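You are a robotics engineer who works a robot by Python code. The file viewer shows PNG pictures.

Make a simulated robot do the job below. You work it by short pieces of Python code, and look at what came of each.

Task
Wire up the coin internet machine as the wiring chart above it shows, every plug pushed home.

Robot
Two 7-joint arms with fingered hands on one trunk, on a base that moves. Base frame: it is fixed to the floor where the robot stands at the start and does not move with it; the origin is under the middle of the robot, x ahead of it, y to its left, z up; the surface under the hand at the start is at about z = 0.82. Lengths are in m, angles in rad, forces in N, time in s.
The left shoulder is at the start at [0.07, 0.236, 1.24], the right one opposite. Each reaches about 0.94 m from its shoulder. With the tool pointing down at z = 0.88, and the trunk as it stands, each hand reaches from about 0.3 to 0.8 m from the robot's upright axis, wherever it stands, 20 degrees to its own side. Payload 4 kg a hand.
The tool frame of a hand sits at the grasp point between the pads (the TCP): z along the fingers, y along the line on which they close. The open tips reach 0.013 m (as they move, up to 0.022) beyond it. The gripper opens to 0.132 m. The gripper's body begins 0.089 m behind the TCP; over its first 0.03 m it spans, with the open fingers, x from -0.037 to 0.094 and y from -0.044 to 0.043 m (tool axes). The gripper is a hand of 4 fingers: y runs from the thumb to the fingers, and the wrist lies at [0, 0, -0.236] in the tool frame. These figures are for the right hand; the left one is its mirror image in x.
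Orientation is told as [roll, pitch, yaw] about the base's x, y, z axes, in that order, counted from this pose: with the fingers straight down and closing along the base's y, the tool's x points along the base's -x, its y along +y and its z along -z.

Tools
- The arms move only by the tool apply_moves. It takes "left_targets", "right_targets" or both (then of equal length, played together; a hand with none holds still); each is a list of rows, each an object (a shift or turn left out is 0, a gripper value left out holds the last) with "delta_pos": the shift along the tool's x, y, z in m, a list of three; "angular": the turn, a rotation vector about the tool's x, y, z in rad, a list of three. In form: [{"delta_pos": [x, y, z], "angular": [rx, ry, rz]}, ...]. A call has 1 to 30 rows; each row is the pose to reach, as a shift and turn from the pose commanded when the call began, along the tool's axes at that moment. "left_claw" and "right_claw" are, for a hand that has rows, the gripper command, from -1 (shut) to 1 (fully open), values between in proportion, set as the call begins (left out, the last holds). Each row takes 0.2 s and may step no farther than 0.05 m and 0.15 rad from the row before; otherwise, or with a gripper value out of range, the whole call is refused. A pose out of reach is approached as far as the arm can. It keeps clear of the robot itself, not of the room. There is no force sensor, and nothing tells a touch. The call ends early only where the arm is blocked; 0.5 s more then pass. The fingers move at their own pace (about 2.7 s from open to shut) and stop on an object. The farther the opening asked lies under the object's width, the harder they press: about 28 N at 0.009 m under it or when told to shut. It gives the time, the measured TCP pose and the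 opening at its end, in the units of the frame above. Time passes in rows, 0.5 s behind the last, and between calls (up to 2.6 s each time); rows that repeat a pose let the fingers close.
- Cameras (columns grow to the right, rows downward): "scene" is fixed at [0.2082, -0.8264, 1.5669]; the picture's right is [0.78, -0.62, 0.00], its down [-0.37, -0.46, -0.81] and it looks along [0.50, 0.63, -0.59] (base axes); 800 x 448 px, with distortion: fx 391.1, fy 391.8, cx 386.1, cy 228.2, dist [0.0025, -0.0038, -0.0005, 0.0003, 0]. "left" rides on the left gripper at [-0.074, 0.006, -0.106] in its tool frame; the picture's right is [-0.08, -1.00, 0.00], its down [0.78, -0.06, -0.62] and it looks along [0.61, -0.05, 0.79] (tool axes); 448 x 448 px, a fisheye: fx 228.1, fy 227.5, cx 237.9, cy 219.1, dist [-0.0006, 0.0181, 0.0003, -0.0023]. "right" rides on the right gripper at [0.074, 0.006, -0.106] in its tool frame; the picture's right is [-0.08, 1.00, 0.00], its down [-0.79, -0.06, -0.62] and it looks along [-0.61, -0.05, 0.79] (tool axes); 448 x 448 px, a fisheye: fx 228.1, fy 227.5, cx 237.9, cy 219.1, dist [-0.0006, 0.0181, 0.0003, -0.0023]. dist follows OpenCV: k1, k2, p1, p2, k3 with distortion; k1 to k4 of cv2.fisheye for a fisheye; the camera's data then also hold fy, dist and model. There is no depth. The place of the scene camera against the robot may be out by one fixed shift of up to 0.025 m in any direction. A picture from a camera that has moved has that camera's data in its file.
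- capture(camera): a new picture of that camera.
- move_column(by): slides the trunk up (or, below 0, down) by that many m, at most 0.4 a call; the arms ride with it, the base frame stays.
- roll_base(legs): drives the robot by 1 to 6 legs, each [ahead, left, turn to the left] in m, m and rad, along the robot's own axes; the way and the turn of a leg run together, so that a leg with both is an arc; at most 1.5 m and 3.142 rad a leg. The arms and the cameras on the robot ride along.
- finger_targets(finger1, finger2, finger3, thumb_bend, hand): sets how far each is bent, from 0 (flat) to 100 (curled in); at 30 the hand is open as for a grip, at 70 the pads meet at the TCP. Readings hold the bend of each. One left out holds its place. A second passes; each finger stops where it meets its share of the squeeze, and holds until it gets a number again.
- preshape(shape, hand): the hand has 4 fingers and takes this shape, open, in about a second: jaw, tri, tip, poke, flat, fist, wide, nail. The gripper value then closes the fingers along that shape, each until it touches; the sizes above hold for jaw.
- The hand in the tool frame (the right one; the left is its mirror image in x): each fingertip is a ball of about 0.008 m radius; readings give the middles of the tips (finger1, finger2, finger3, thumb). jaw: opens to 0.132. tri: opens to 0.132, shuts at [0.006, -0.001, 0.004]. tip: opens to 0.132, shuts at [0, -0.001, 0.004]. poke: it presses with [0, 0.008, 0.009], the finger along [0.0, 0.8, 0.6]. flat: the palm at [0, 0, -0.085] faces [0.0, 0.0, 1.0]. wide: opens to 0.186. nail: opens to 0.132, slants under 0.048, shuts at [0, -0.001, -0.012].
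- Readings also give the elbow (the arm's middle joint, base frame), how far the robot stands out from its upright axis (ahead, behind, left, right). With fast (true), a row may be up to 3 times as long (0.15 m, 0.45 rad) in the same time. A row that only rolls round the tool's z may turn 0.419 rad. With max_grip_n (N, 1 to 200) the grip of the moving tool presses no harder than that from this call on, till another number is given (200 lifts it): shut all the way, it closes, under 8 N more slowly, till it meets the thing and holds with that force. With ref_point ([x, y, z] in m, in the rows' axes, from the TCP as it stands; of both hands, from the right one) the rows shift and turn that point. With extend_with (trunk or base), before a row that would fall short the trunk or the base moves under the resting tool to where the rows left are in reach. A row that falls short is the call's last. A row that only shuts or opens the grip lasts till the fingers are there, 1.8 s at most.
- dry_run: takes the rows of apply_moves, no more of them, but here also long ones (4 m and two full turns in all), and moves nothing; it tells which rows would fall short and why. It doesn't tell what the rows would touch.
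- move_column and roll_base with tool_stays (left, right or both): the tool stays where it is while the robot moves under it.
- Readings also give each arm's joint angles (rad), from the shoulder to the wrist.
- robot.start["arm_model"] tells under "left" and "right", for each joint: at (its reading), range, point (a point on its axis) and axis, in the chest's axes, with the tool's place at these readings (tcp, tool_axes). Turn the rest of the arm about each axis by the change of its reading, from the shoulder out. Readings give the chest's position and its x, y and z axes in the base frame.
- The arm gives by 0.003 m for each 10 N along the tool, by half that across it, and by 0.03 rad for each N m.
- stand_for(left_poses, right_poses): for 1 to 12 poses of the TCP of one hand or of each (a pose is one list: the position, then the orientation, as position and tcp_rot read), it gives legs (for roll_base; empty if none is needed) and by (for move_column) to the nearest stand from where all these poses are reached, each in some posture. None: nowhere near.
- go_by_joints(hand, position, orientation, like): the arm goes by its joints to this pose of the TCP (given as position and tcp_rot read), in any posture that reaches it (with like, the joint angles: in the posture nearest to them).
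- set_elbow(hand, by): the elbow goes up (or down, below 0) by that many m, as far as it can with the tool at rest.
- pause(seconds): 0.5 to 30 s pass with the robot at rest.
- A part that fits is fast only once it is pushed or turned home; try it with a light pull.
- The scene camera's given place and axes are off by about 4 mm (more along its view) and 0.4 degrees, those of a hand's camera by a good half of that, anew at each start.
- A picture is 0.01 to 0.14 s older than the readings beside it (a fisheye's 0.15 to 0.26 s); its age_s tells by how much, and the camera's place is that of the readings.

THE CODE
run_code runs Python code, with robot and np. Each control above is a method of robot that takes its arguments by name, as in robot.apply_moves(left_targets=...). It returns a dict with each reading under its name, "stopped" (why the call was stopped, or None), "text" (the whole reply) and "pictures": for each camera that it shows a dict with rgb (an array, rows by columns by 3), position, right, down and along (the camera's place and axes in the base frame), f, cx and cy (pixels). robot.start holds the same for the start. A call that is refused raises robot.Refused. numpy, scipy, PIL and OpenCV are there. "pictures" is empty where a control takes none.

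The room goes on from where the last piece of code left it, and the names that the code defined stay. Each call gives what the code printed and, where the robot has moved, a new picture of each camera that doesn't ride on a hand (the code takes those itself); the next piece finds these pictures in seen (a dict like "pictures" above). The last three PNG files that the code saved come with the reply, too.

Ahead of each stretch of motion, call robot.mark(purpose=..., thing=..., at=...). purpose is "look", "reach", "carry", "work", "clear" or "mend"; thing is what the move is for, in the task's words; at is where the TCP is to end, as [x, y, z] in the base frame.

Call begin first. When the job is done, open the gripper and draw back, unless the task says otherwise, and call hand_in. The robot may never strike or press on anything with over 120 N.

Request:
begin()

```text
The code runs in /workdir/runs/start0.
t: 0.0
left_position: [0.4714, 0.1162, 1.2082]
left_tcp_rot: [0.002, 0.004, 0.002]
left_grip_width: 0.1316
left_shape: jaw
left_bend: [30.0, 30.0, 30.0, 30.0]
left_fingertips: [[-0.0231, 0.0747, 0.0048], [0.0006, 0.0735, 0.0049], [0.023, 0.0739, 0.005], [-0.0007, -0.0759, 0.004]]
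left_joint angles: [2.494, 0.407, -1.957, 1.761, -1.461, 0.82, -1.909]
left_elbow: [0.2775, 0.3468, 1.4954]
right_position: [0.4736, -0.2998, 1.23]
right_tcp_rot: [0.001, -0.001, 0.0]
right_grip_width: 0.1316
right_shape: jaw
right_bend: [30.0, 30.0, 30.0, 30.0]
right_fingertips: [[0.0232, 0.0745, 0.0045], [0.0001, 0.074, 0.0054], [-0.0233, 0.0742, 0.0048], [-0.0002, -0.0748, 0.004]]
right_joint angles: [-0.332, 2.555, 0.661, 1.763, -1.428, 0.902, 0.768]
right_elbow: [0.1948, -0.4108, 1.5156]
trunk travel left (down, up): [-0.719, 0.221]
robot x, y, heading: [0.0011, 0.0002, 0.0]
stands out: [0.571, 0.288, 0.419, 0.496]
chest position: [0.0038, -0.0013, 1.2405]
chest axes: [[1.0, 0.0, -0.003], [0.0, 1.0, 0.0005], [0.003, -0.0005, 1.0]]
at 0 s; pictures: scene
```

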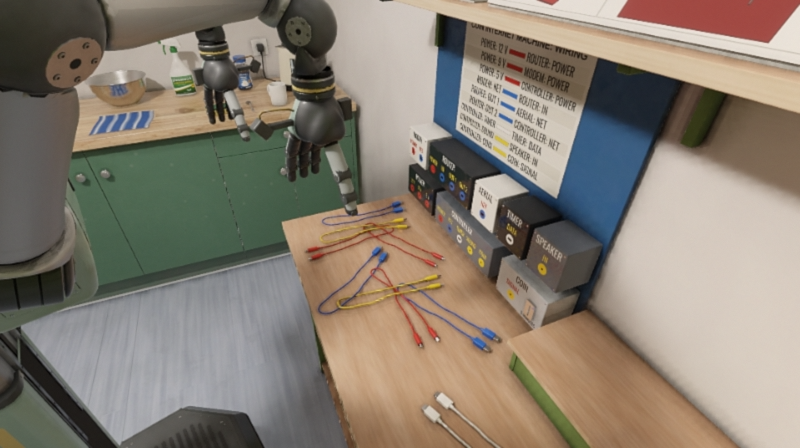

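```python
from PIL import Image
import cv2, json
print(robot.start.keys())
print(robot.start['arm_model'])
s=robot.start['pictures']['scene']
print({k:v for k,v in s.items() if k!='rgb'})
def save(p,name,scale=2,crop=None):
    im=p['rgb'] if isinstance(p,dict) else p
    if crop: im=im[crop[1]:crop[3],crop[0]:crop[2]]
    im=cv2.resize(im,None,fx=scale,fy=scale,interpolation=cv2.INTER_CUBIC)
    Image.fromarray(im).save(name)
save(s,'s.png',4,(270,0,640,448))
L=robot.capture(camera='left');R=robot.capture(camera='right')
print(L.keys())
print(L['text'])
l=L['pictures']['left'];r=R['pictures']['right']
print({k:v for k,v in l.items() if k!='rgb'})
save(l,'l.png',2.5);save(r,'r.png',2.5)
```

```text
dict_keys(['stopped', 'text', 't', 'left_position', 'left_tcp_rot', 'left_grip_width', 'left_shape', 'left_bend', 'left_fingertips', 'left_joint angles', 'left_elbow', 'right_position', 'right_tcp_rot', 'right_grip_width', 'right_shape', 'right_bend', 'right_fingertips', 'right_joint angles', 'right_elbow', 'trunk travel left (down, up)', 'robot x, y, heading', 'stands out', 'chest position', 'chest axes', 'pictures', 'arm_model'])
{'left': {'at': [2.49495, 0.40684, -1.95617, 1.76191, -1.46067, 0.8203, -1.90887], 'range': [[-1.15192, 2.96706], [-0.40143, 2.56563], [-2.56563, 2.56563], [0.03491, 2.51327], [-1.46608, 1.46608], [-2.00713, 2.00713], [-3.00197, 3.00197]], 'point': [[0.0662, 0.1629, 0.0004], [0.0662, 0.2362, 0.0004], [0.1237, 0.2775, 0.0769], [0.274, 0.3471, 0.2576], [0.408, 0.0991, 0.2603], [0.4624, 0.1181, 0.207], [0.4626, 0.1181, 0.152]], 'axis': [[0.0, -1.0, 0.0005], [-0.7999, 0.0003, 0.6001], [-0.5511, -0.3961, -0.7344], [0.6519, 0.3449, -0.6753], [-0.64, -0.2273, -0.734], [-0.3325, 0.9431, -0.0022], [-0.0044, 0.0008, 1.0]], 'slides': [False, False, False, False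, False, False, False], 'tcp': [0.4634, 0.1179, -0.0293], 'tool_axes': [[-1.0, -0.0009, -0.0044], [-0.0009, 1.0, -0.0008], [0.0044, -0.0008, -1.0]]}, 'right': {'at': [-0.33161, 2.55516, 0.662, 1.76226, -1.42838, 0.90199, 0.76847], 'range': [[-1.15192, 2.96706], [-0.40143, 2.56563], [-2.56563, 2.56563], [0.03491, 2.51327], [-1.46608, 1.46608], [-2.00713, 2.00713], [-3.00197, 3.00197]], 'point': [[0.0662, -0.1616, 0.0006], [0.0662, -0.2348, 0.0006], [0.0942, -0.2925, 0.0828], [0.1865, -0.4108, 0.2767], [0.4211, -0.2545, 0.2778], [0.4641, -0.2988, 0.2294], [0.4644, -0.2988, 0.1744]], 'axis': [[0.0, -1.0, 0.0005], [-0.9465, 0.0002, 0.3227], [0.2688, -0.5529, 0.7887], [-0.441, 0.6573, 0.6111], [0.4269, -0.4454, 0.787], [0.7189, 0.6951, 0.0034], [0.0052, -0.0005, -1.0]], 'slides': [False, False, False, False, False, False, False], 'tcp': [0.4654, -0.2989, -0.007], 'tool_axes': [[-1.0, 0.0, -0.0052], [0.0, 1.0, -0.0005], [0.0052, -0.0005, -1.0]]}}
{'position': array([ 0.2082, -0.8264,  1.5669]), 'right': array([ 0.7822, -0.6231,  0.    ]), 'down': array([-0.3682, -0.4622, -0.8067]), 'along': array([ 0.5026,  0.631 , -0.5909]), 'f': 391.1, 'cx': 386.1, 'cy': 228.2, 'fy': 391.8, 'dist': array([ 0.0025, -0.0038, -0.0005,  0.0003,  0.    ]), 'model': 'radial', 'age_s': 0.127}
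dict_keys(['stopped', 'text', 'taken', 'pictures'])
taken
{'position': array([0.5442, 0.1223, 1.3127]), 'right': array([ 0.079 , -0.9968, -0.0015]), 'down': array([-0.7828, -0.063 ,  0.6191]), 'along': array([-0.6173, -0.0478, -0.7853]), 'f': 228.1, 'cx': 237.9, 'cy': 219.1, 'fy': 227.5, 'dist': array([-0.0006,  0.0181,  0.0003, -0.0023]), 'model': 'fisheye', 'age_s': 0.221}
at 0 s; pictures: s.png, l.png, r.png
```

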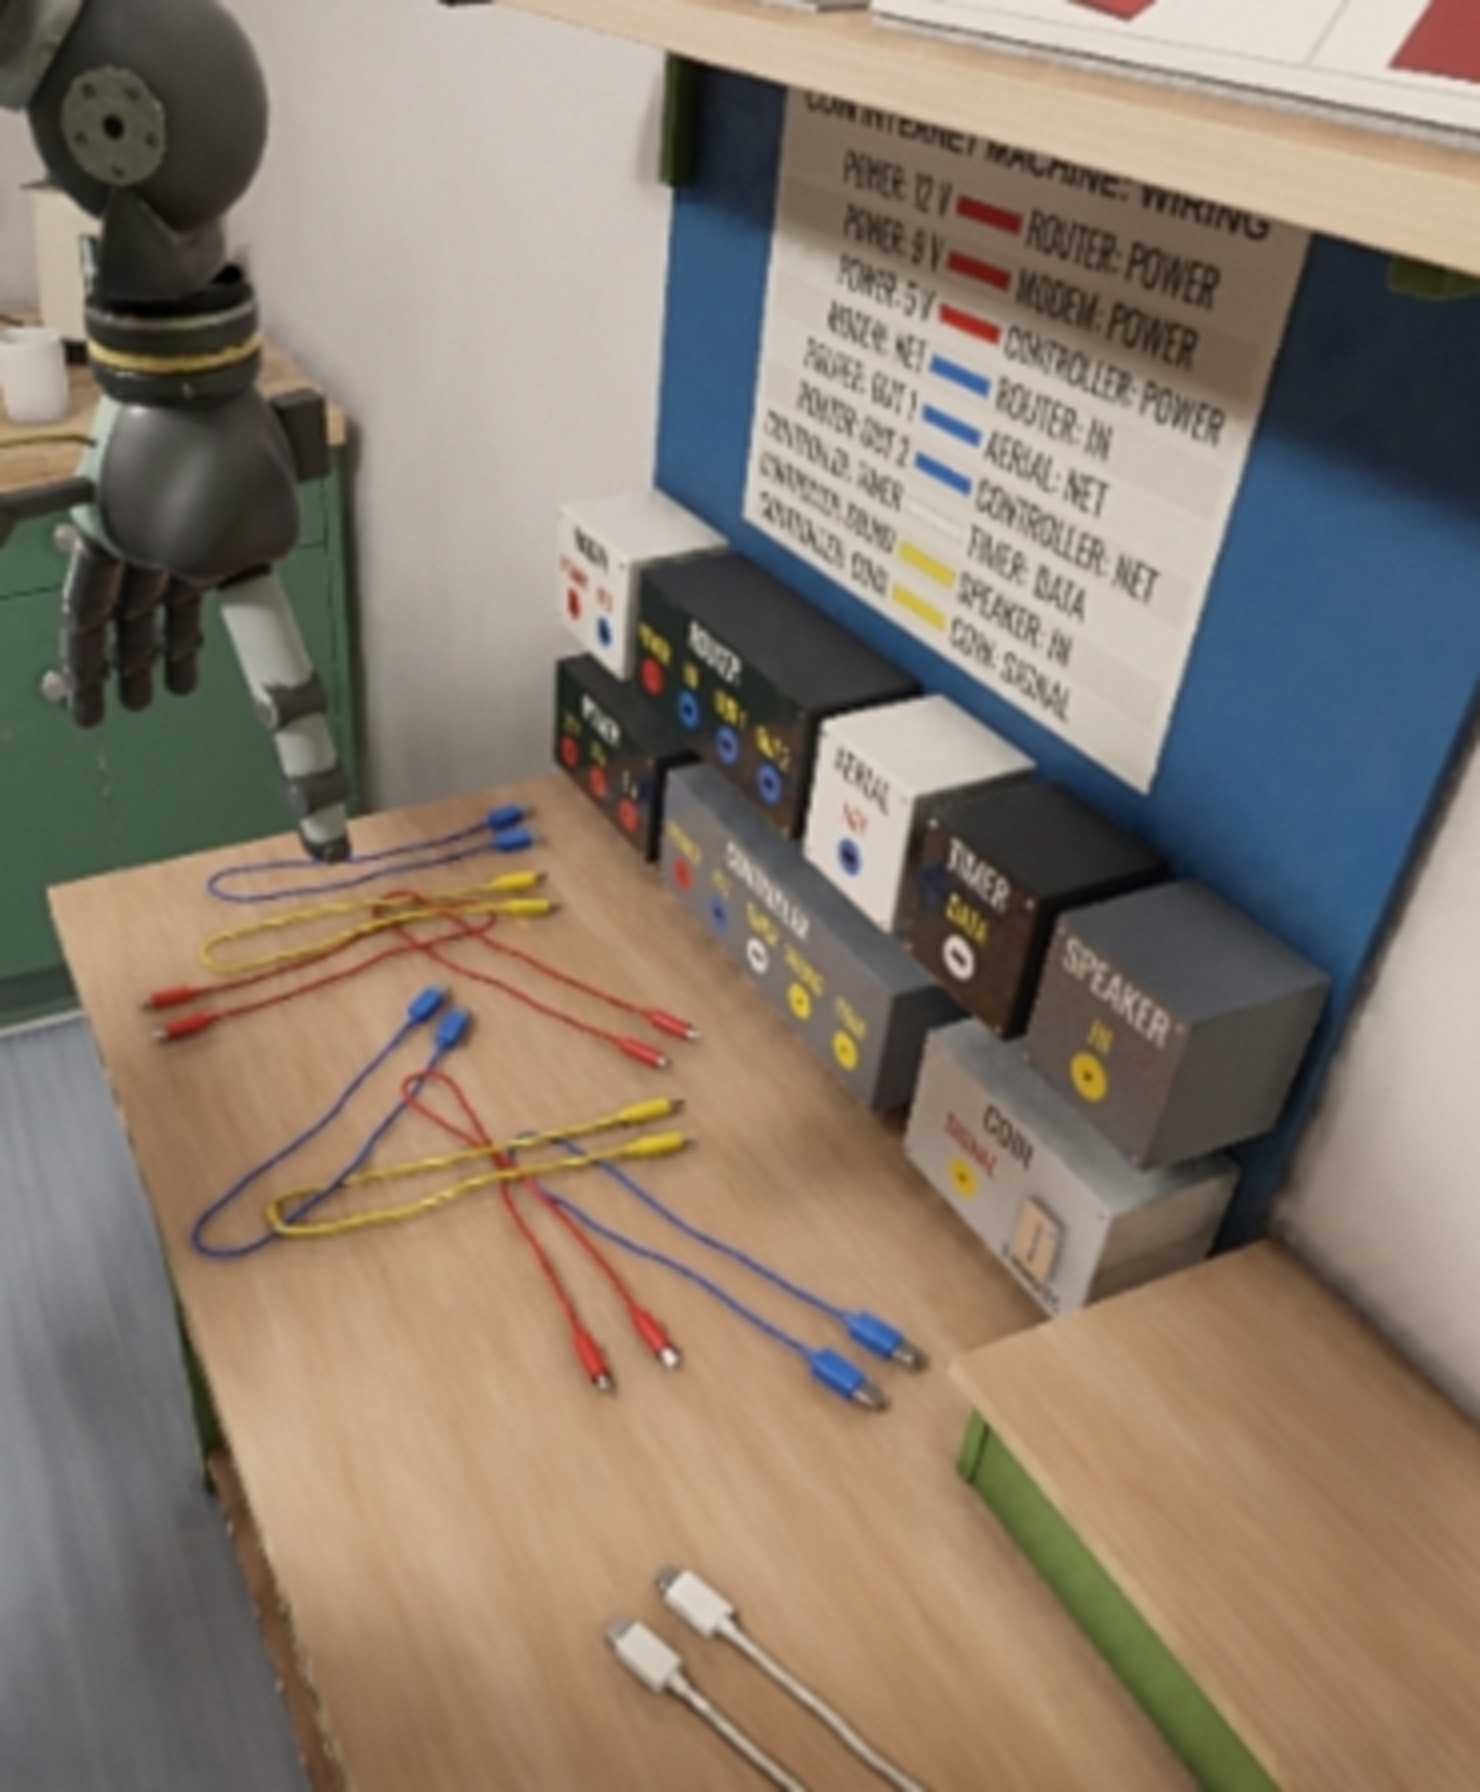

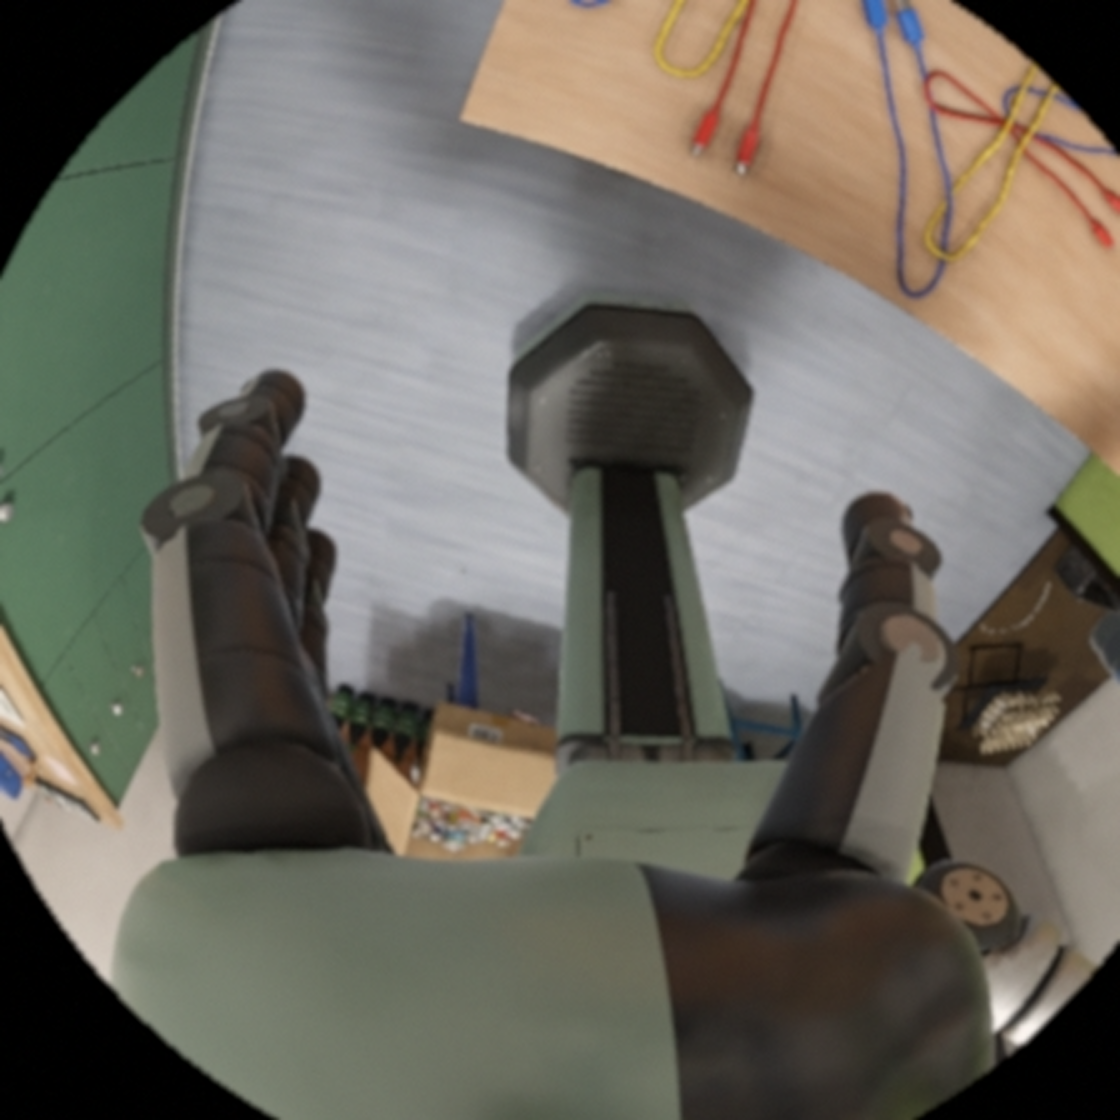

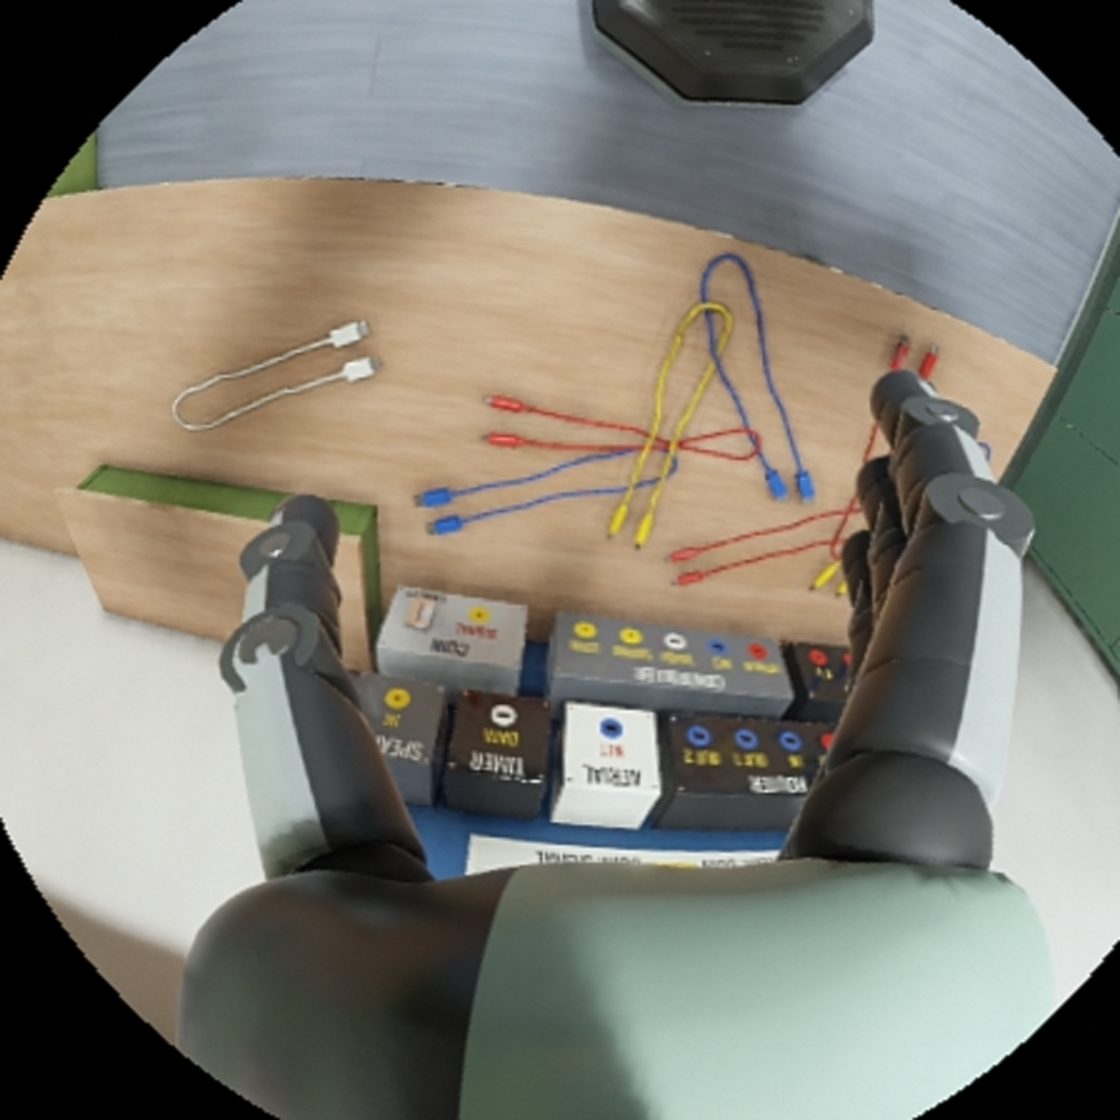

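```python
from scipy.spatial.transform import Rotation as Rot
from scipy.optimize import least_squares
np.set_printoptions(precision=4,suppress=True,linewidth=160)
def Kmat(p): return np.array([[p['f'],0,p['cx']],[0,p['fy'],p['cy']],[0,0,1.]])
def Rc(p):
    M=np.array([p['right'],p['down'],p['along']],float).T
    u,_,vt=np.linalg.svd(M); return u@vt
def ray(p,uv):
    uv=np.array(uv,float).reshape(-1,1,2)
    if p['model']=='fisheye':
        x=(uv[:,0,0]-p['cx'])/p['f'];y=(uv[:,0,1]-p['cy'])/p['fy']
        td=np.hypot(x,y);t=td.copy();k=p['dist']
        for _ in range(15):
            f=t*(1+k[0]*t**2+k[1]*t**4+k[2]*t**6+k[3]*t**8)-td
            df=1+3*k[0]*t**2+5*k[1]*t**4+7*k[2]*t**6+9*k[3]*t**8
            t=t-f/df
        sc=np.sin(t)/np.maximum(td,1e-9)
        d=np.c_[x*sc,y*sc,np.cos(t)]
    else:
        n=cv2.undistortPoints(uv,Kmat(p),np.array(p['dist'])).reshape(-1,2)
        d=np.c_[n,np.ones(len(n))];d/=np.linalg.norm(d,axis=1)[:,None]
    return (d@Rc(p).T).squeeze()
def proj(p,X):
    X=np.array(X,float);sh=X.shape[:-1]
    c=(X.reshape(-1,3)-p['position'])@Rc(p)
    k=p['dist']
    if p['model']=='fisheye':
        rr=np.hypot(c[:,0],c[:,1]);t=np.arctan2(rr,c[:,2])
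        td=t*(1+k[0]*t**2+k[1]*t**4+k[2]*t**6+k[3]*t**8)
        x=c[:,0]/np.maximum(rr,1e-9)*td;y=c[:,1]/np.maximum(rr,1e-9)*td
    else:
        x0=c[:,0]/c[:,2];y0=c[:,1]/c[:,2];r2=x0*x0+y0*y0
        g=1+k[0]*r2+k[1]*r2**2+k[4]*r2**3
        x=x0*g+2*k[2]*x0*y0+k[3]*(r2+2*x0*x0);y=y0*g+k[2]*(r2+2*y0*y0)+2*k[3]*x0*y0
    return np.c_[x*p['f']+p['cx'],y*p['fy']+p['cy']].reshape(sh+(2,))
def tri(obs):
    A=np.zeros((3,3));b=np.zeros(3)
    for p,uv in obs:
        d=ray(p,uv);M=np.eye(3)-np.outer(d,d);A+=M;b+=M@p['position']
    X=np.linalg.solve(A,b)
    return X,[float(np.round(np.linalg.norm(proj(p,X)-uv),2)) for p,uv in obs]
def onz(p,uv,z):
    d=ray(p,uv); return p['position']+d*((z-p['position'][2])/d[...,2])[...,None]
def S(u,v): return np.array([(u+.5)/4-.5+270,(v+.5)/4-.5])
def H(u,v,k=2.5): return np.array([(u+.5)/k-.5,(v+.5)/k-.5])
s0,l0,r0=s,l,r
pts={'coin':(S(962,1178),H(479,614)),'spk':(S(1088,1076),H(397,698)),'timer':(S(958,961),H(504,714)),'aer':(S(849,857),H(611,727)),
'out2':(S(769,783),H(699,736)),'out1':(S(727,745),H(746,738)),'in':(S(688,710),H(790,740)),
'c_coin':(S(845,1049),H(585,630)),'c_snd':(S(798,1001),H(630,635)),'c_tim':(S(757,956),H(675,641)),'c_net':(S(718,913),H(717,646)),'c_pow':(S(682,872),H(757,651)),'p5':(S(628,815),H(818,657)),
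'w1':(S(645,1655),H(347,334)),'w2':(S(697,1603),H(358,370)),'r1':(S(590,1355),H(506,403)),'r2':(S(650,1330),H(503,439)),'b1':(S(838,1373),H(437,496)),'b2':(S(875,1335),H(448,524)),
'y1':(S(662,1144),H(619,518)),'y2':(S(648,1110),H(644,528)),'b3':(S(453,1028),H(777,483)),'b4':(S(427,1005),H(806,483)),'corner':(S(48,888),H(1057,369))}
for k,(a,b) in pts.items(): print(k,*tri([(s0,a),(r0,b)]))
print(tri([(l0,H(461,120)),(r0,H(1057,369))]), tri([(l0,H(461,120)),(s0,S(48,888))]))
save(s0,'s.png',6,(400,10,620,220))
```

```text
coin [ 0.8812 -0.4762  0.8464] [2.81, 2.28]
spk [ 0.8618 -0.5423  0.9905] [2.87, 2.3]
timer [ 0.8972 -0.4315  0.9852] [2.32, 2.03]
aer [ 0.9314 -0.3183  0.9847] [2.54, 2.36]
out2 [ 0.9643 -0.2189  0.9821] [2.05, 1.95]
out1 [ 0.9829 -0.1606  0.9795] [2.07, 1.99]
in [ 1.0021 -0.1018  0.9771] [1.88, 1.8]
c_coin [ 0.9206 -0.3483  0.8443] [2.66, 2.33]
c_snd [ 0.9354 -0.2922  0.8435] [2.59, 2.33]
c_tim [ 0.9561 -0.234   0.8395] [2.37, 2.18]
c_net [ 0.9732 -0.177   0.8389] [2.37, 2.21]
c_pow [ 0.9909 -0.1196  0.8387] [2.38, 2.23]
p5 [ 1.025  -0.0213  0.8311] [2.05, 1.93]
w1 [ 0.53   -0.5572  0.8019] [3.42, 2.64]
w2 [ 0.5699 -0.5547  0.8029] [3.14, 2.45]
r1 [ 0.6294 -0.4052  0.8034] [3.49, 3.2]
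r2 [ 0.6701 -0.4146  0.8035] [3.36, 3.03]
b1 [ 0.7372 -0.5049  0.7992] [3.54, 2.88]
b2 [ 0.7769 -0.5007  0.7991] [3.2, 2.58]
y1 [ 0.7942 -0.2982  0.7902] [3.65, 3.43]
y2 [ 0.8091 -0.2691  0.7924] [3.44, 3.27]
b3 [ 0.7545 -0.1129  0.7943] [3.32, 3.44]
b4 [ 0.7586 -0.0751  0.7904] [3.21, 3.35]
corner [0.5895 0.2243 0.817 ] [2.92, 3.01]
(array([0.5829, 0.2351, 0.8109]), [0.22, 0.15]) (array([0.5918, 0.2319, 0.8106]), [4.64, 3.05])
at 0 s; pictures: s.png
```

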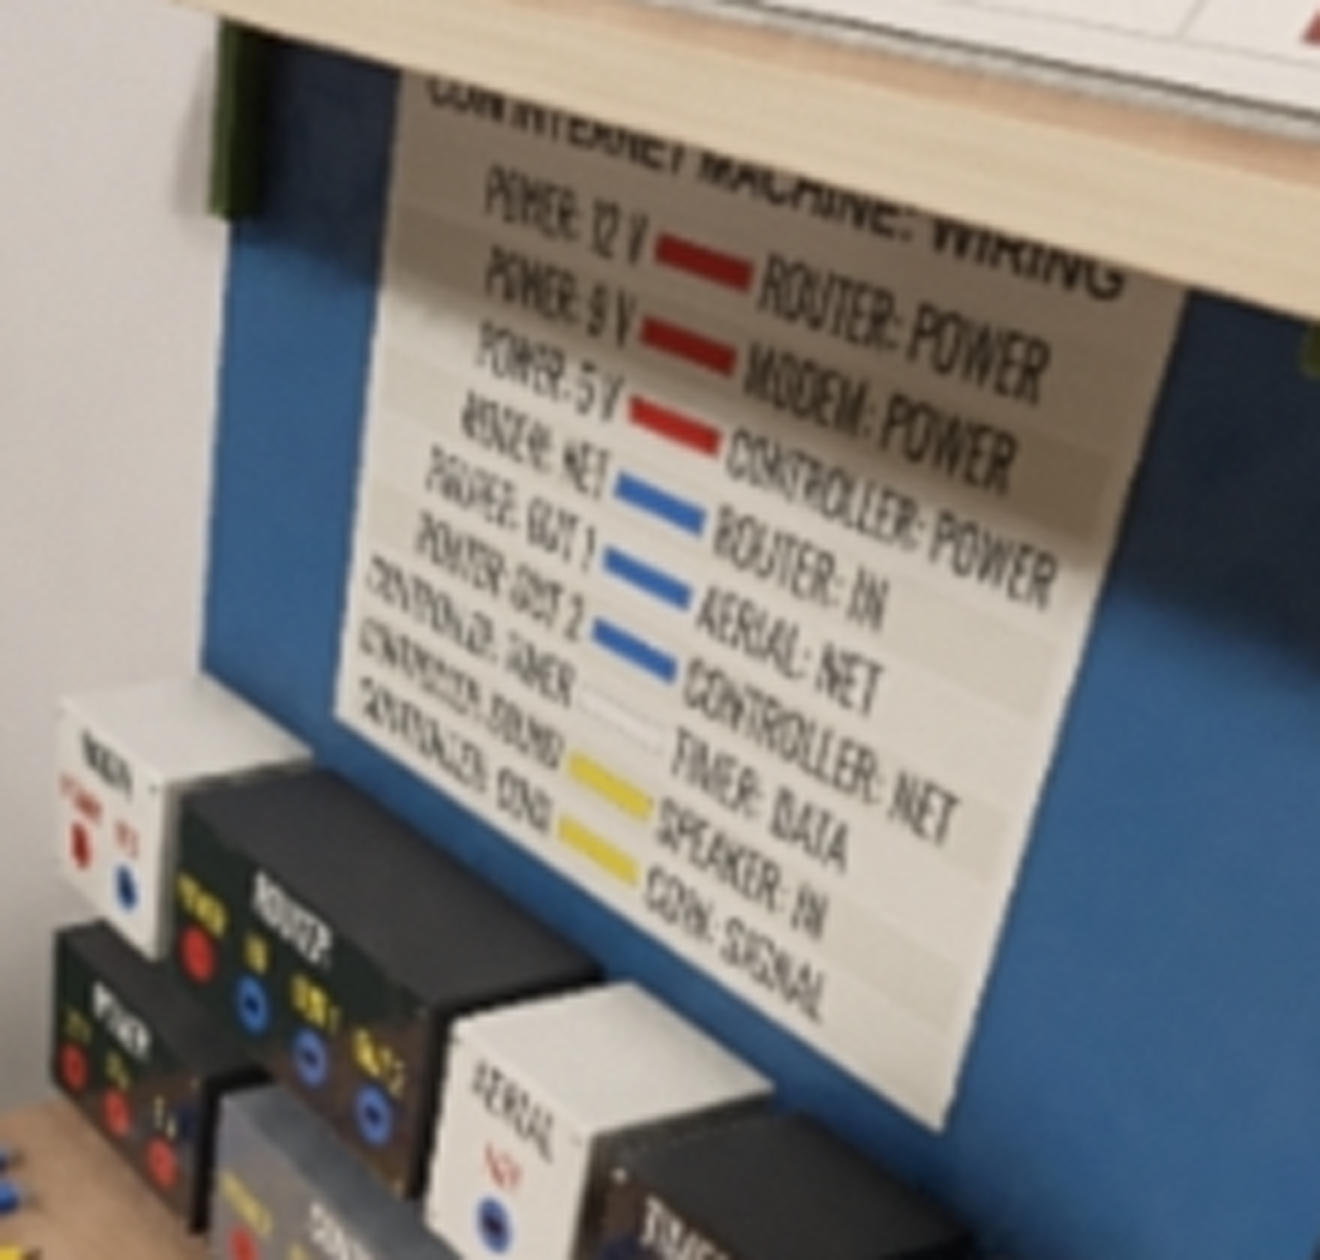

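```python
def adj(p,x):
    q=dict(p);Rm=Rot.from_rotvec(x[3:6]).as_matrix()@Rc(p)
    q['position']=p['position']+x[:3];q['right'],q['down'],q['along']=Rm.T;return q
O={k:{'s':a,'r':b} for k,(a,b) in pts.items()}
O['corner']['l']=H(461,120)
O['r3']={'s':S(172,996),'l':H(708,128)};O['r4']={'s':S(185,1025),'l':H(748,150)}
O['b3']['l']=H(909,24);O['r1']['l']=H(1102,234)
O['bl']={'s':S(205,1253),'l':H(918,295),'r':H(728,257)}
O['r5']={'s':S(642,1052),'r':H(686,554)};O['r6']={'s':S(672,1025),'r':H(690,577)}
keys=list(O)
X0=np.array([tri([({'s':s0,'r':r0,'l':l0}[c],uv) for c,uv in O[k].items()])[0] for k in keys])
plugs=['w1','w2','r1','r2','b1','b2','y1','y2','b3','b4','r3','r4','r5','r6']
low=['coin','c_coin','c_snd','c_tim','c_net','c_pow','p5'];up=['spk','timer','aer','out2','out1','in']
def res(x):
    cams={'s':adj(s0,x[:6]),'r':adj(r0,x[6:12]),'l':adj(l0,x[12:18])}
    X=dict(zip(keys,x[21:].reshape(-1,3)));r=[]
    for k in keys:
        for c,uv in O[k].items(): r+=list((proj(cams[c],X[k])-uv)/(0.5 if k!='bl' else 1.5))
    r+=list(x[:3]/0.012)+list(x[3:6]/0.007)+list(x[6:9]/0.002)+list(x[9:12]/0.004)+list(x[12:15]/0.002)+list(x[15:18]/0.004)
    r+=[(X[k][2]-x[18])/0.001 for k in plugs]+[(X['corner'][2]-x[18]+0.006)/0.002]
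    r+=[(X[k][2]-x[19])/0.001 for k in low]+[(X[k][2]-x[20])/0.001 for k in up]
    return np.array(r)
sol=least_squares(res,np.r_[np.zeros(18),0.82,0.86,1.0,X0.ravel()],loss='soft_l1')
print(sol.x[:21],np.std(sol.fun))
Xs=dict(zip(keys,sol.x[21:].reshape(-1,3)))
for k in keys: print(k,Xs[k])
sc=adj(s0,sol.x[:6]);rc=adj(r0,sol.x[6:12]);lc=adj(l0,sol.x[12:18])
for h in ['left','right']:
    print(h,proj(sc,robot.start[h+'_position']+np.array([0,-0.076,-0.004])),proj(s0,robot.start[h+'_position']+np.array([0,-0.076,-0.004])))
print(S(326,845))
```

```text
[-0.0029  0.0153 -0.0111  0.0022  0.0042  0.0073 -0.0004 -0.0005  0.      0.0001 -0.0003 -0.0026  0.0005  0.0002  0.0002 -0.0014 -0.0011  0.0017  0.8179
  0.8682  1.0032] 0.4385090862577594
coin [ 0.85   -0.4688  0.868 ]
spk [ 0.8337 -0.5315  1.0035]
timer [ 0.8626 -0.4262  1.0028]
aer [ 0.8927 -0.3193  1.0032]
out2 [ 0.9197 -0.227   1.0034]
out1 [ 0.9337 -0.174   1.0033]
in [ 0.9482 -0.121   1.0033]
c_coin [ 0.885  -0.3472  0.8682]
c_snd [ 0.8979 -0.2942  0.8683]
c_tim [ 0.9137 -0.2406  0.8681]
c_net [ 0.9287 -0.1874  0.8682]
c_pow [ 0.9448 -0.1336  0.8684]
p5 [ 0.9687 -0.0468  0.8682]
w1 [ 0.5178 -0.5482  0.8176]
w2 [ 0.5565 -0.5454  0.818 ]
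r1 [ 0.6141 -0.4001  0.818 ]
r2 [ 0.6535 -0.4092  0.8183]
b1 [ 0.7163 -0.4965  0.818 ]
b2 [ 0.754  -0.4922  0.8181]
y1 [ 0.7649 -0.2998  0.8176]
y2 [ 0.7803 -0.2717  0.8178]
b3 [ 0.7289 -0.1225  0.818 ]
b4 [ 0.7305 -0.0884  0.8178]
corner [0.5834 0.2347 0.8109]
r3 [0.5895 0.0365 0.818 ]
r4 [0.5778 0.0012 0.8181]
bl [ 0.4832 -0.1871  0.8132]
r5 [ 0.8201 -0.2242  0.8176]
r6 [ 0.8565 -0.2176  0.8178]
left [246.5046 135.2924] [239.8356 138.2968]
right [349.8499 205.8162] [339.8919 208.5954]
[351.125 210.875]
at 0 s; pictures: none, as the robot has not moved
```

```python
P=np.array([Xs[k] for k in low+up]);c=np.polyfit(P[:,1],P[:,0],1);yaw=-np.arctan(c[0]);print(yaw,c)
RM=Rot.from_euler('z',yaw).as_matrix()
def toM(X): return np.array(X)@RM
def toB(X): return np.array(X)@RM.T
for k in keys: print(k,toM(Xs[k]))
def sample(p,Xb,interp=cv2.INTER_CUBIC):
    uv=proj(p,Xb).astype(np.float32)
    return cv2.remap(p['rgb'],uv[...,0],uv[...,1],interp)
def grid(im,xs,ys,step,res):
    im=im.copy()
    for v in np.arange(np.ceil(min(xs[0],xs[-1])/step),np.floor(max(xs[0],xs[-1])/step)+1)*step:
        i=int(np.argmin(abs(xs-v)));cv2.line(im,(i,0),(i,12),(0,0,0),1);cv2.putText(im,'%.3g'%round(v,4),(i-15,26),0,0.42,(0,0,0),1)
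        for w in np.arange(np.ceil(min(ys[0],ys[-1])/step),np.floor(max(ys[0],ys[-1])/step)+1)*step:
            j=int(np.argmin(abs(ys-w)));cv2.circle(im,(i,j),1,(0,255,0),-1)
    for w in np.arange(np.ceil(min(ys[0],ys[-1])/step),np.floor(max(ys[0],ys[-1])/step)+1)*step:
        j=int(np.argmin(abs(ys-w)));cv2.line(im,(0,j),(12,j),(0,0,0),1);cv2.putText(im,'%.4g'%round(w,4),(14,j+4),0,0.42,(0,0,0),1)
    return im
def top(p,u=(0.5,1.1),v=(-0.65,0.45),z=0.816,res=0.0008,step=0.05,name=None):
    vs=np.arange(v[1],v[0],-res);us=np.arange(u[1],u[0],-res)
    V,U=np.meshgrid(vs,us);im=sample(p,toB(np.stack([U,V,np.full_like(U,z)],-1)))
    if step: im=grid(im,vs,us,step,res)
    if name: Image.fromarray(im).save(name)
    return im
def front(p,u,v=(-0.4,0.45),z=(0.8,1.12),res=0.0006,step=0.05,name=None):
    vs=np.arange(v[1],v[0],-res);zs=np.arange(z[1],z[0],-res)
    V,Z=np.meshgrid(vs,zs);im=sample(p,toB(np.stack([np.full_like(V,u),V,Z],-1)))
    if step: im=grid(im,vs,zs,step,res)
    if name: Image.fromarray(im).save(name)
    return im
top(sc,u=(0.45,1.1),name='a.png');top(rc,u=(0.45,1.1),name='b.png')
uf=toM(P)[:,0].mean();print(uf)
Image.fromarray(np.vstack([front(sc,uf),front(rc,uf)])).save('c.png')
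```

```text
-0.2731849872731944 [0.2802 0.9819]
coin [ 0.9449 -0.2221  0.868 ]
spk [ 0.9462 -0.2869  1.0035]
timer [ 0.9455 -0.1776  1.0028]
aer [ 0.9458 -0.0666  1.0032]
out2 [0.9469 0.0296 1.0034]
out1 [0.9461 0.0843 1.0033]
in [0.9457 0.1393 1.0033]
c_coin [ 0.9458 -0.0956  0.8682]
c_snd [ 0.944  -0.0411  0.8683]
c_tim [0.9448 0.0148 0.8681]
c_net [0.9449 0.0702 0.8682]
c_pow [0.9458 0.1262 0.8684]
p5 [0.9454 0.2163 0.8682]
w1 [ 0.6465 -0.3881  0.8176]
w2 [ 0.683 -0.375  0.818]
r1 [ 0.6993 -0.2196  0.818 ]
r2 [ 0.7397 -0.2177  0.8183]
b1 [ 0.8237 -0.2849  0.818 ]
b2 [ 0.8588 -0.2705  0.8181]
y1 [ 0.8174 -0.0823  0.8176]
y2 [ 0.8247 -0.0511  0.8178]
b3 [0.7349 0.0787 0.818 ]
b4 [0.7272 0.1119 0.8178]
corner [0.4984 0.3834 0.8109]
r3 [0.5578 0.1942 0.818 ]
r4 [0.556  0.1571 0.8181]
bl [ 0.5158 -0.0498  0.8132]
r5 [0.8501 0.0054 0.8176]
r6 [0.8835 0.0215 0.8178]
0.9455129962269287
at 0 s; pictures: a.png, b.png, c.png
```

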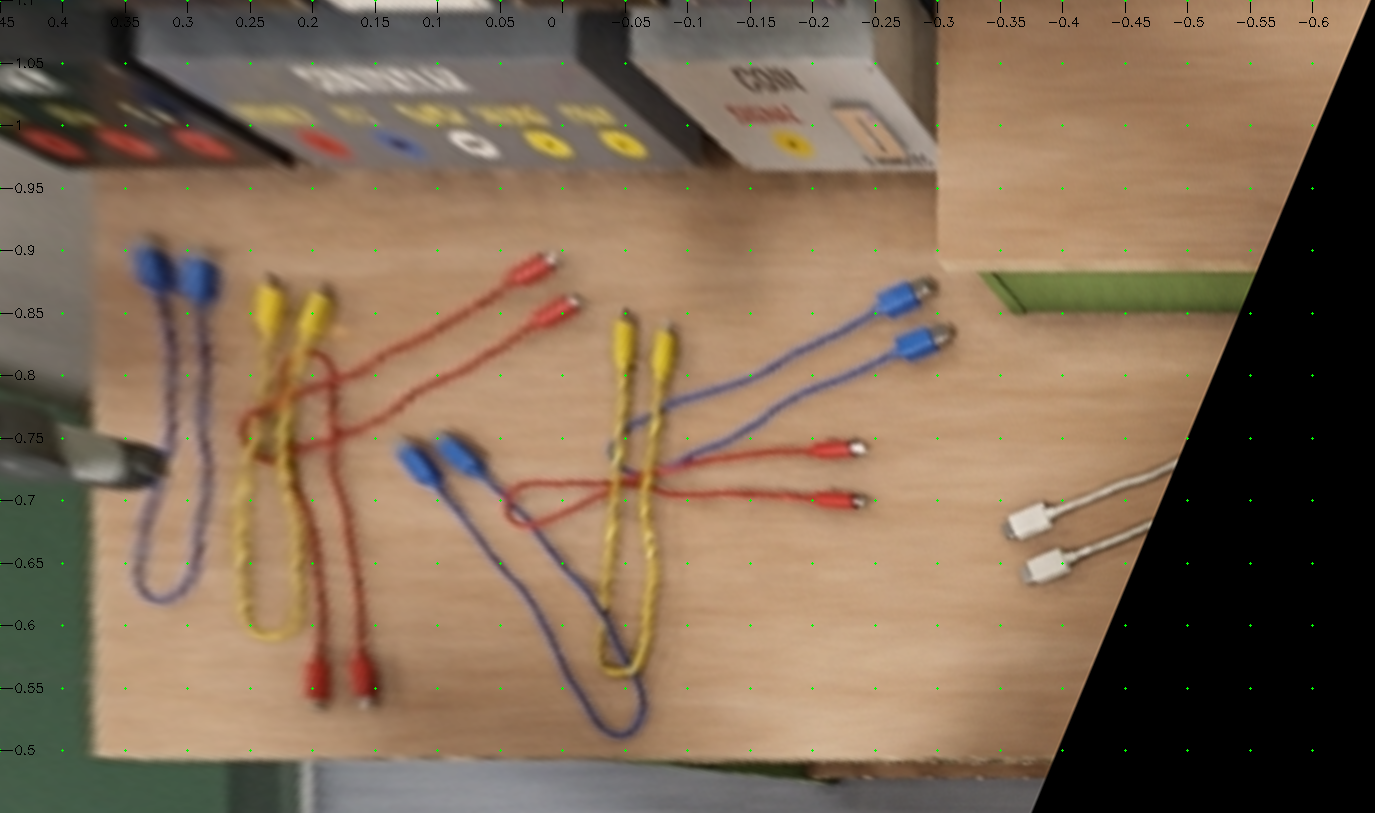

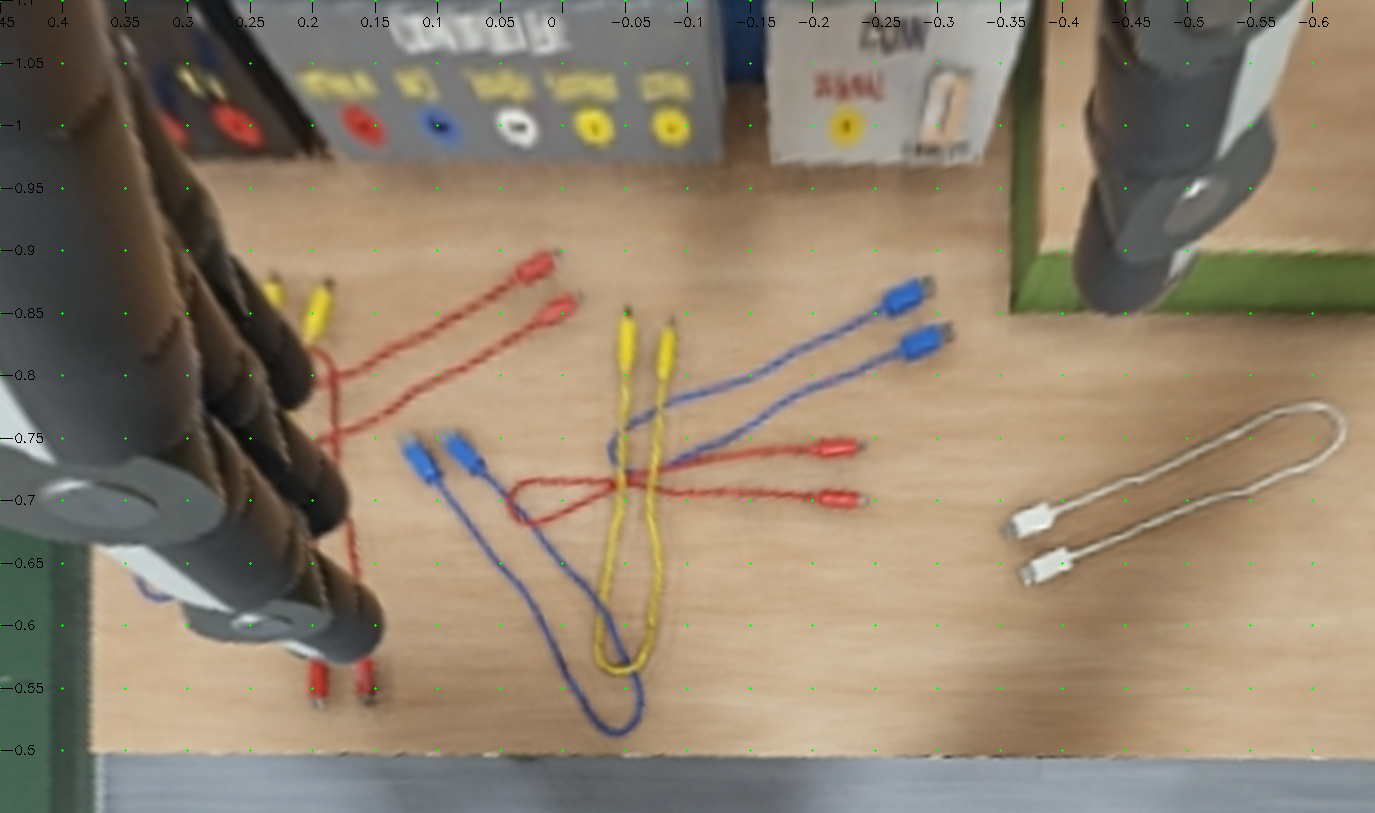

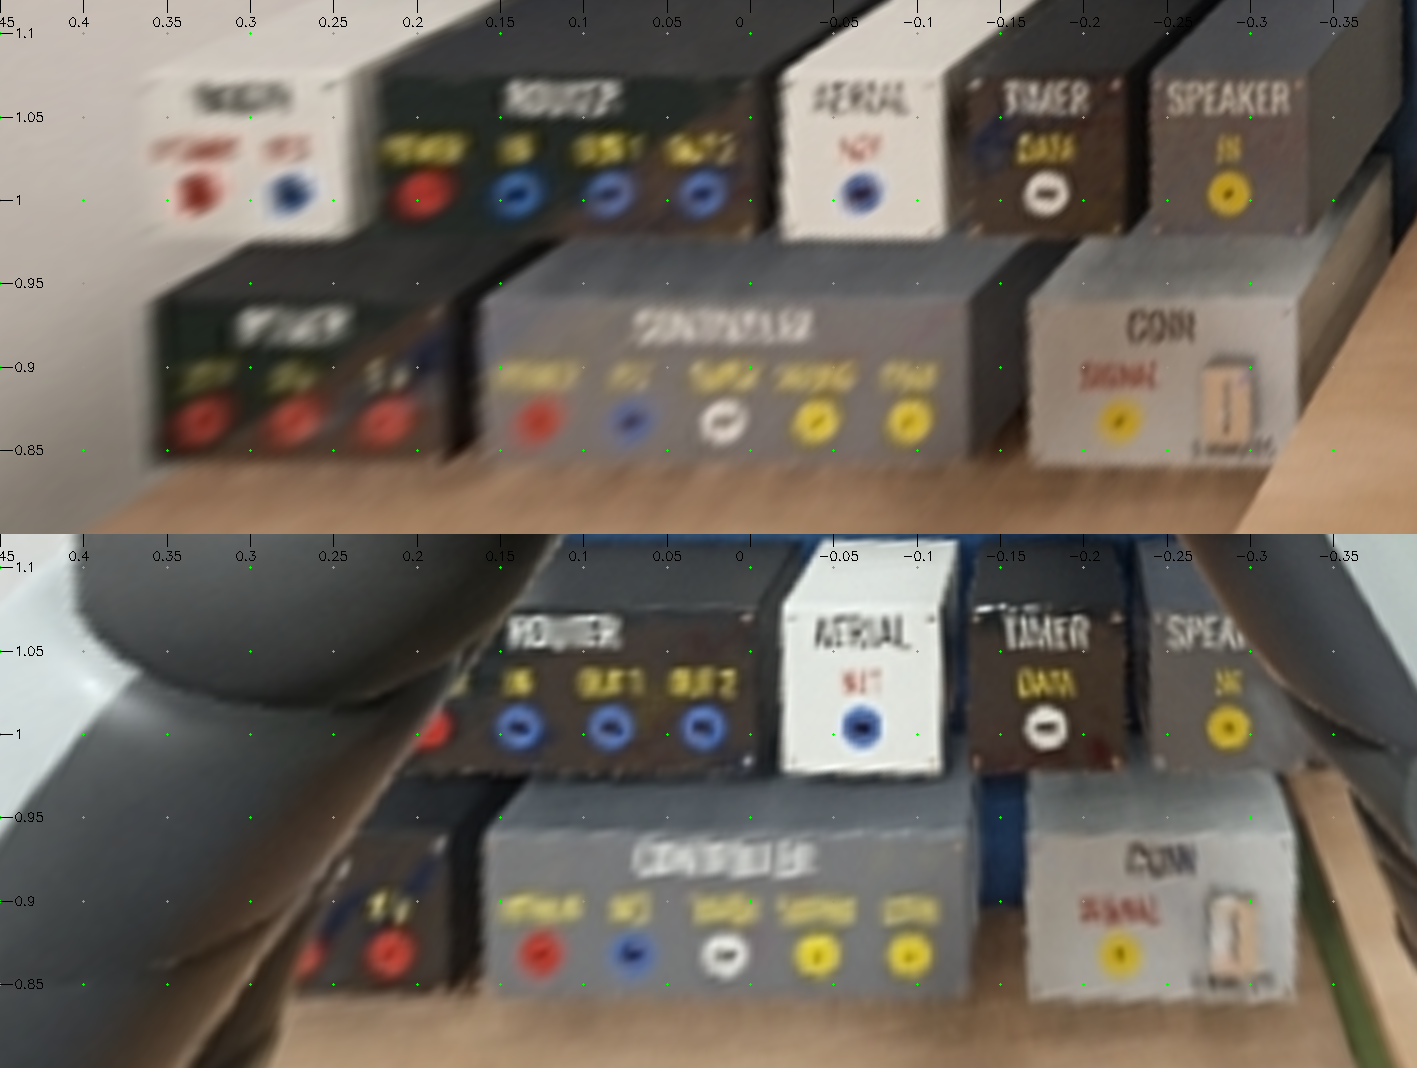

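```python
def onu(p,uv,u):
    d=toM(ray(p,uv));o=toM(p['position']);return o+d*((u-o[0])/d[...,0])[...,None]
def onv(p,uv,v):
    d=toM(ray(p,uv));o=toM(p['position']);return o+d*((v-o[1])/d[...,1])[...,None]
Xc=tri([(sc,S(1148,793)),(rc,H(471,838))]);print('chart corner',toM(Xc[0]),Xc[1])
ub=toM(Xc[0])[0]
print('bracket',onu(sc,S(678,185),ub),onu(sc,S(678,55),ub), onu(sc,S(1420,300),ub))
print('shelf corner', onv(sc,S(440,2),0.37), onv(sc,S(490,3),0.4))
for z in [1.38,1.42,1.46,1.5]:print(z,toM(onz(sc,S(670,50),z)),toM(onz(sc,S(1480,275),z)))
Xc=tri([(sc,S(950,1360)),(rc,H(360,536))]);print('box corner',toM(Xc[0]),Xc[1])
print('leg',onu(sc,S(205,1490),0.53),onu(sc,S(205,1490),0.6),toM(onz(sc,S(205,1490),0.0)))
print(toM(sc['position']))
save(s0,'s.png',2)
AM=robot.start['arm_model']
def fk(h,q,pts=False):
    m=AM[h];R=np.eye(3);t=np.zeros(3);ps=[]
    for i in range(7):
        a=np.array(m['axis'][i]);a=a/np.linalg.norm(a);p=np.array(m['point'][i])
        ps.append(R@p+t)
        Ri=Rot.from_rotvec(a*(q[i]-m['at'][i])).as_matrix()
        t=t+R@(p-Ri@p);R=R@Ri
    out=(R@np.array(m['tcp'])+t,R@np.array(m['tool_axes']).T)
    return out+(np.array(ps),) if pts else out
print(fk('right',AM['right']['at'],True))
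```

```text
chart corner [ 1.0351 -0.1958  1.1045] [0.68, 0.55]
bracket [1.0351 0.3654 1.3053] [1.0351 0.3784 1.3881] [ 1.0351 -0.2566  1.3756]
shelf corner [0.8505 0.37   1.4299] [0.899  0.4    1.4242]
1.38 [1.0714 0.4561 1.38  ] [ 1.0746 -0.2501  1.38  ]
1.42 [0.9224 0.1871 1.42  ] [ 0.9248 -0.3583  1.42  ]
1.46 [ 0.7733 -0.0818  1.46  ] [ 0.775  -0.4666  1.46  ]
1.5 [ 0.6243 -0.3507  1.5   ] [ 0.6253 -0.5748  1.5   ]
box corner [ 0.8338 -0.349   0.898 ] [1.43, 1.14]
leg [0.53   0.3075 0.0519] [ 0.6     0.9447 -0.8755] [0.5339 0.3432 0.    ]
[ 0.4165 -0.7257  1.5558]
(array([ 0.4654, -0.2989, -0.007 ]), array([[-1.    ,  0.    ,  0.0052],
       [ 0.    ,  1.    , -0.0005],
       [-0.0052, -0.0005, -1.    ]]), array([[ 0.0662, -0.1616,  0.0006],
       [ 0.0662, -0.2348,  0.0006],
       [ 0.0942, -0.2925,  0.0828],
       [ 0.1865, -0.4108,  0.2767],
       [ 0.4211, -0.2545,  0.2778],
       [ 0.4641, -0.2988,  0.2294],
       [ 0.4644, -0.2988,  0.1744]]))
at 0 s; pictures: s.png
```

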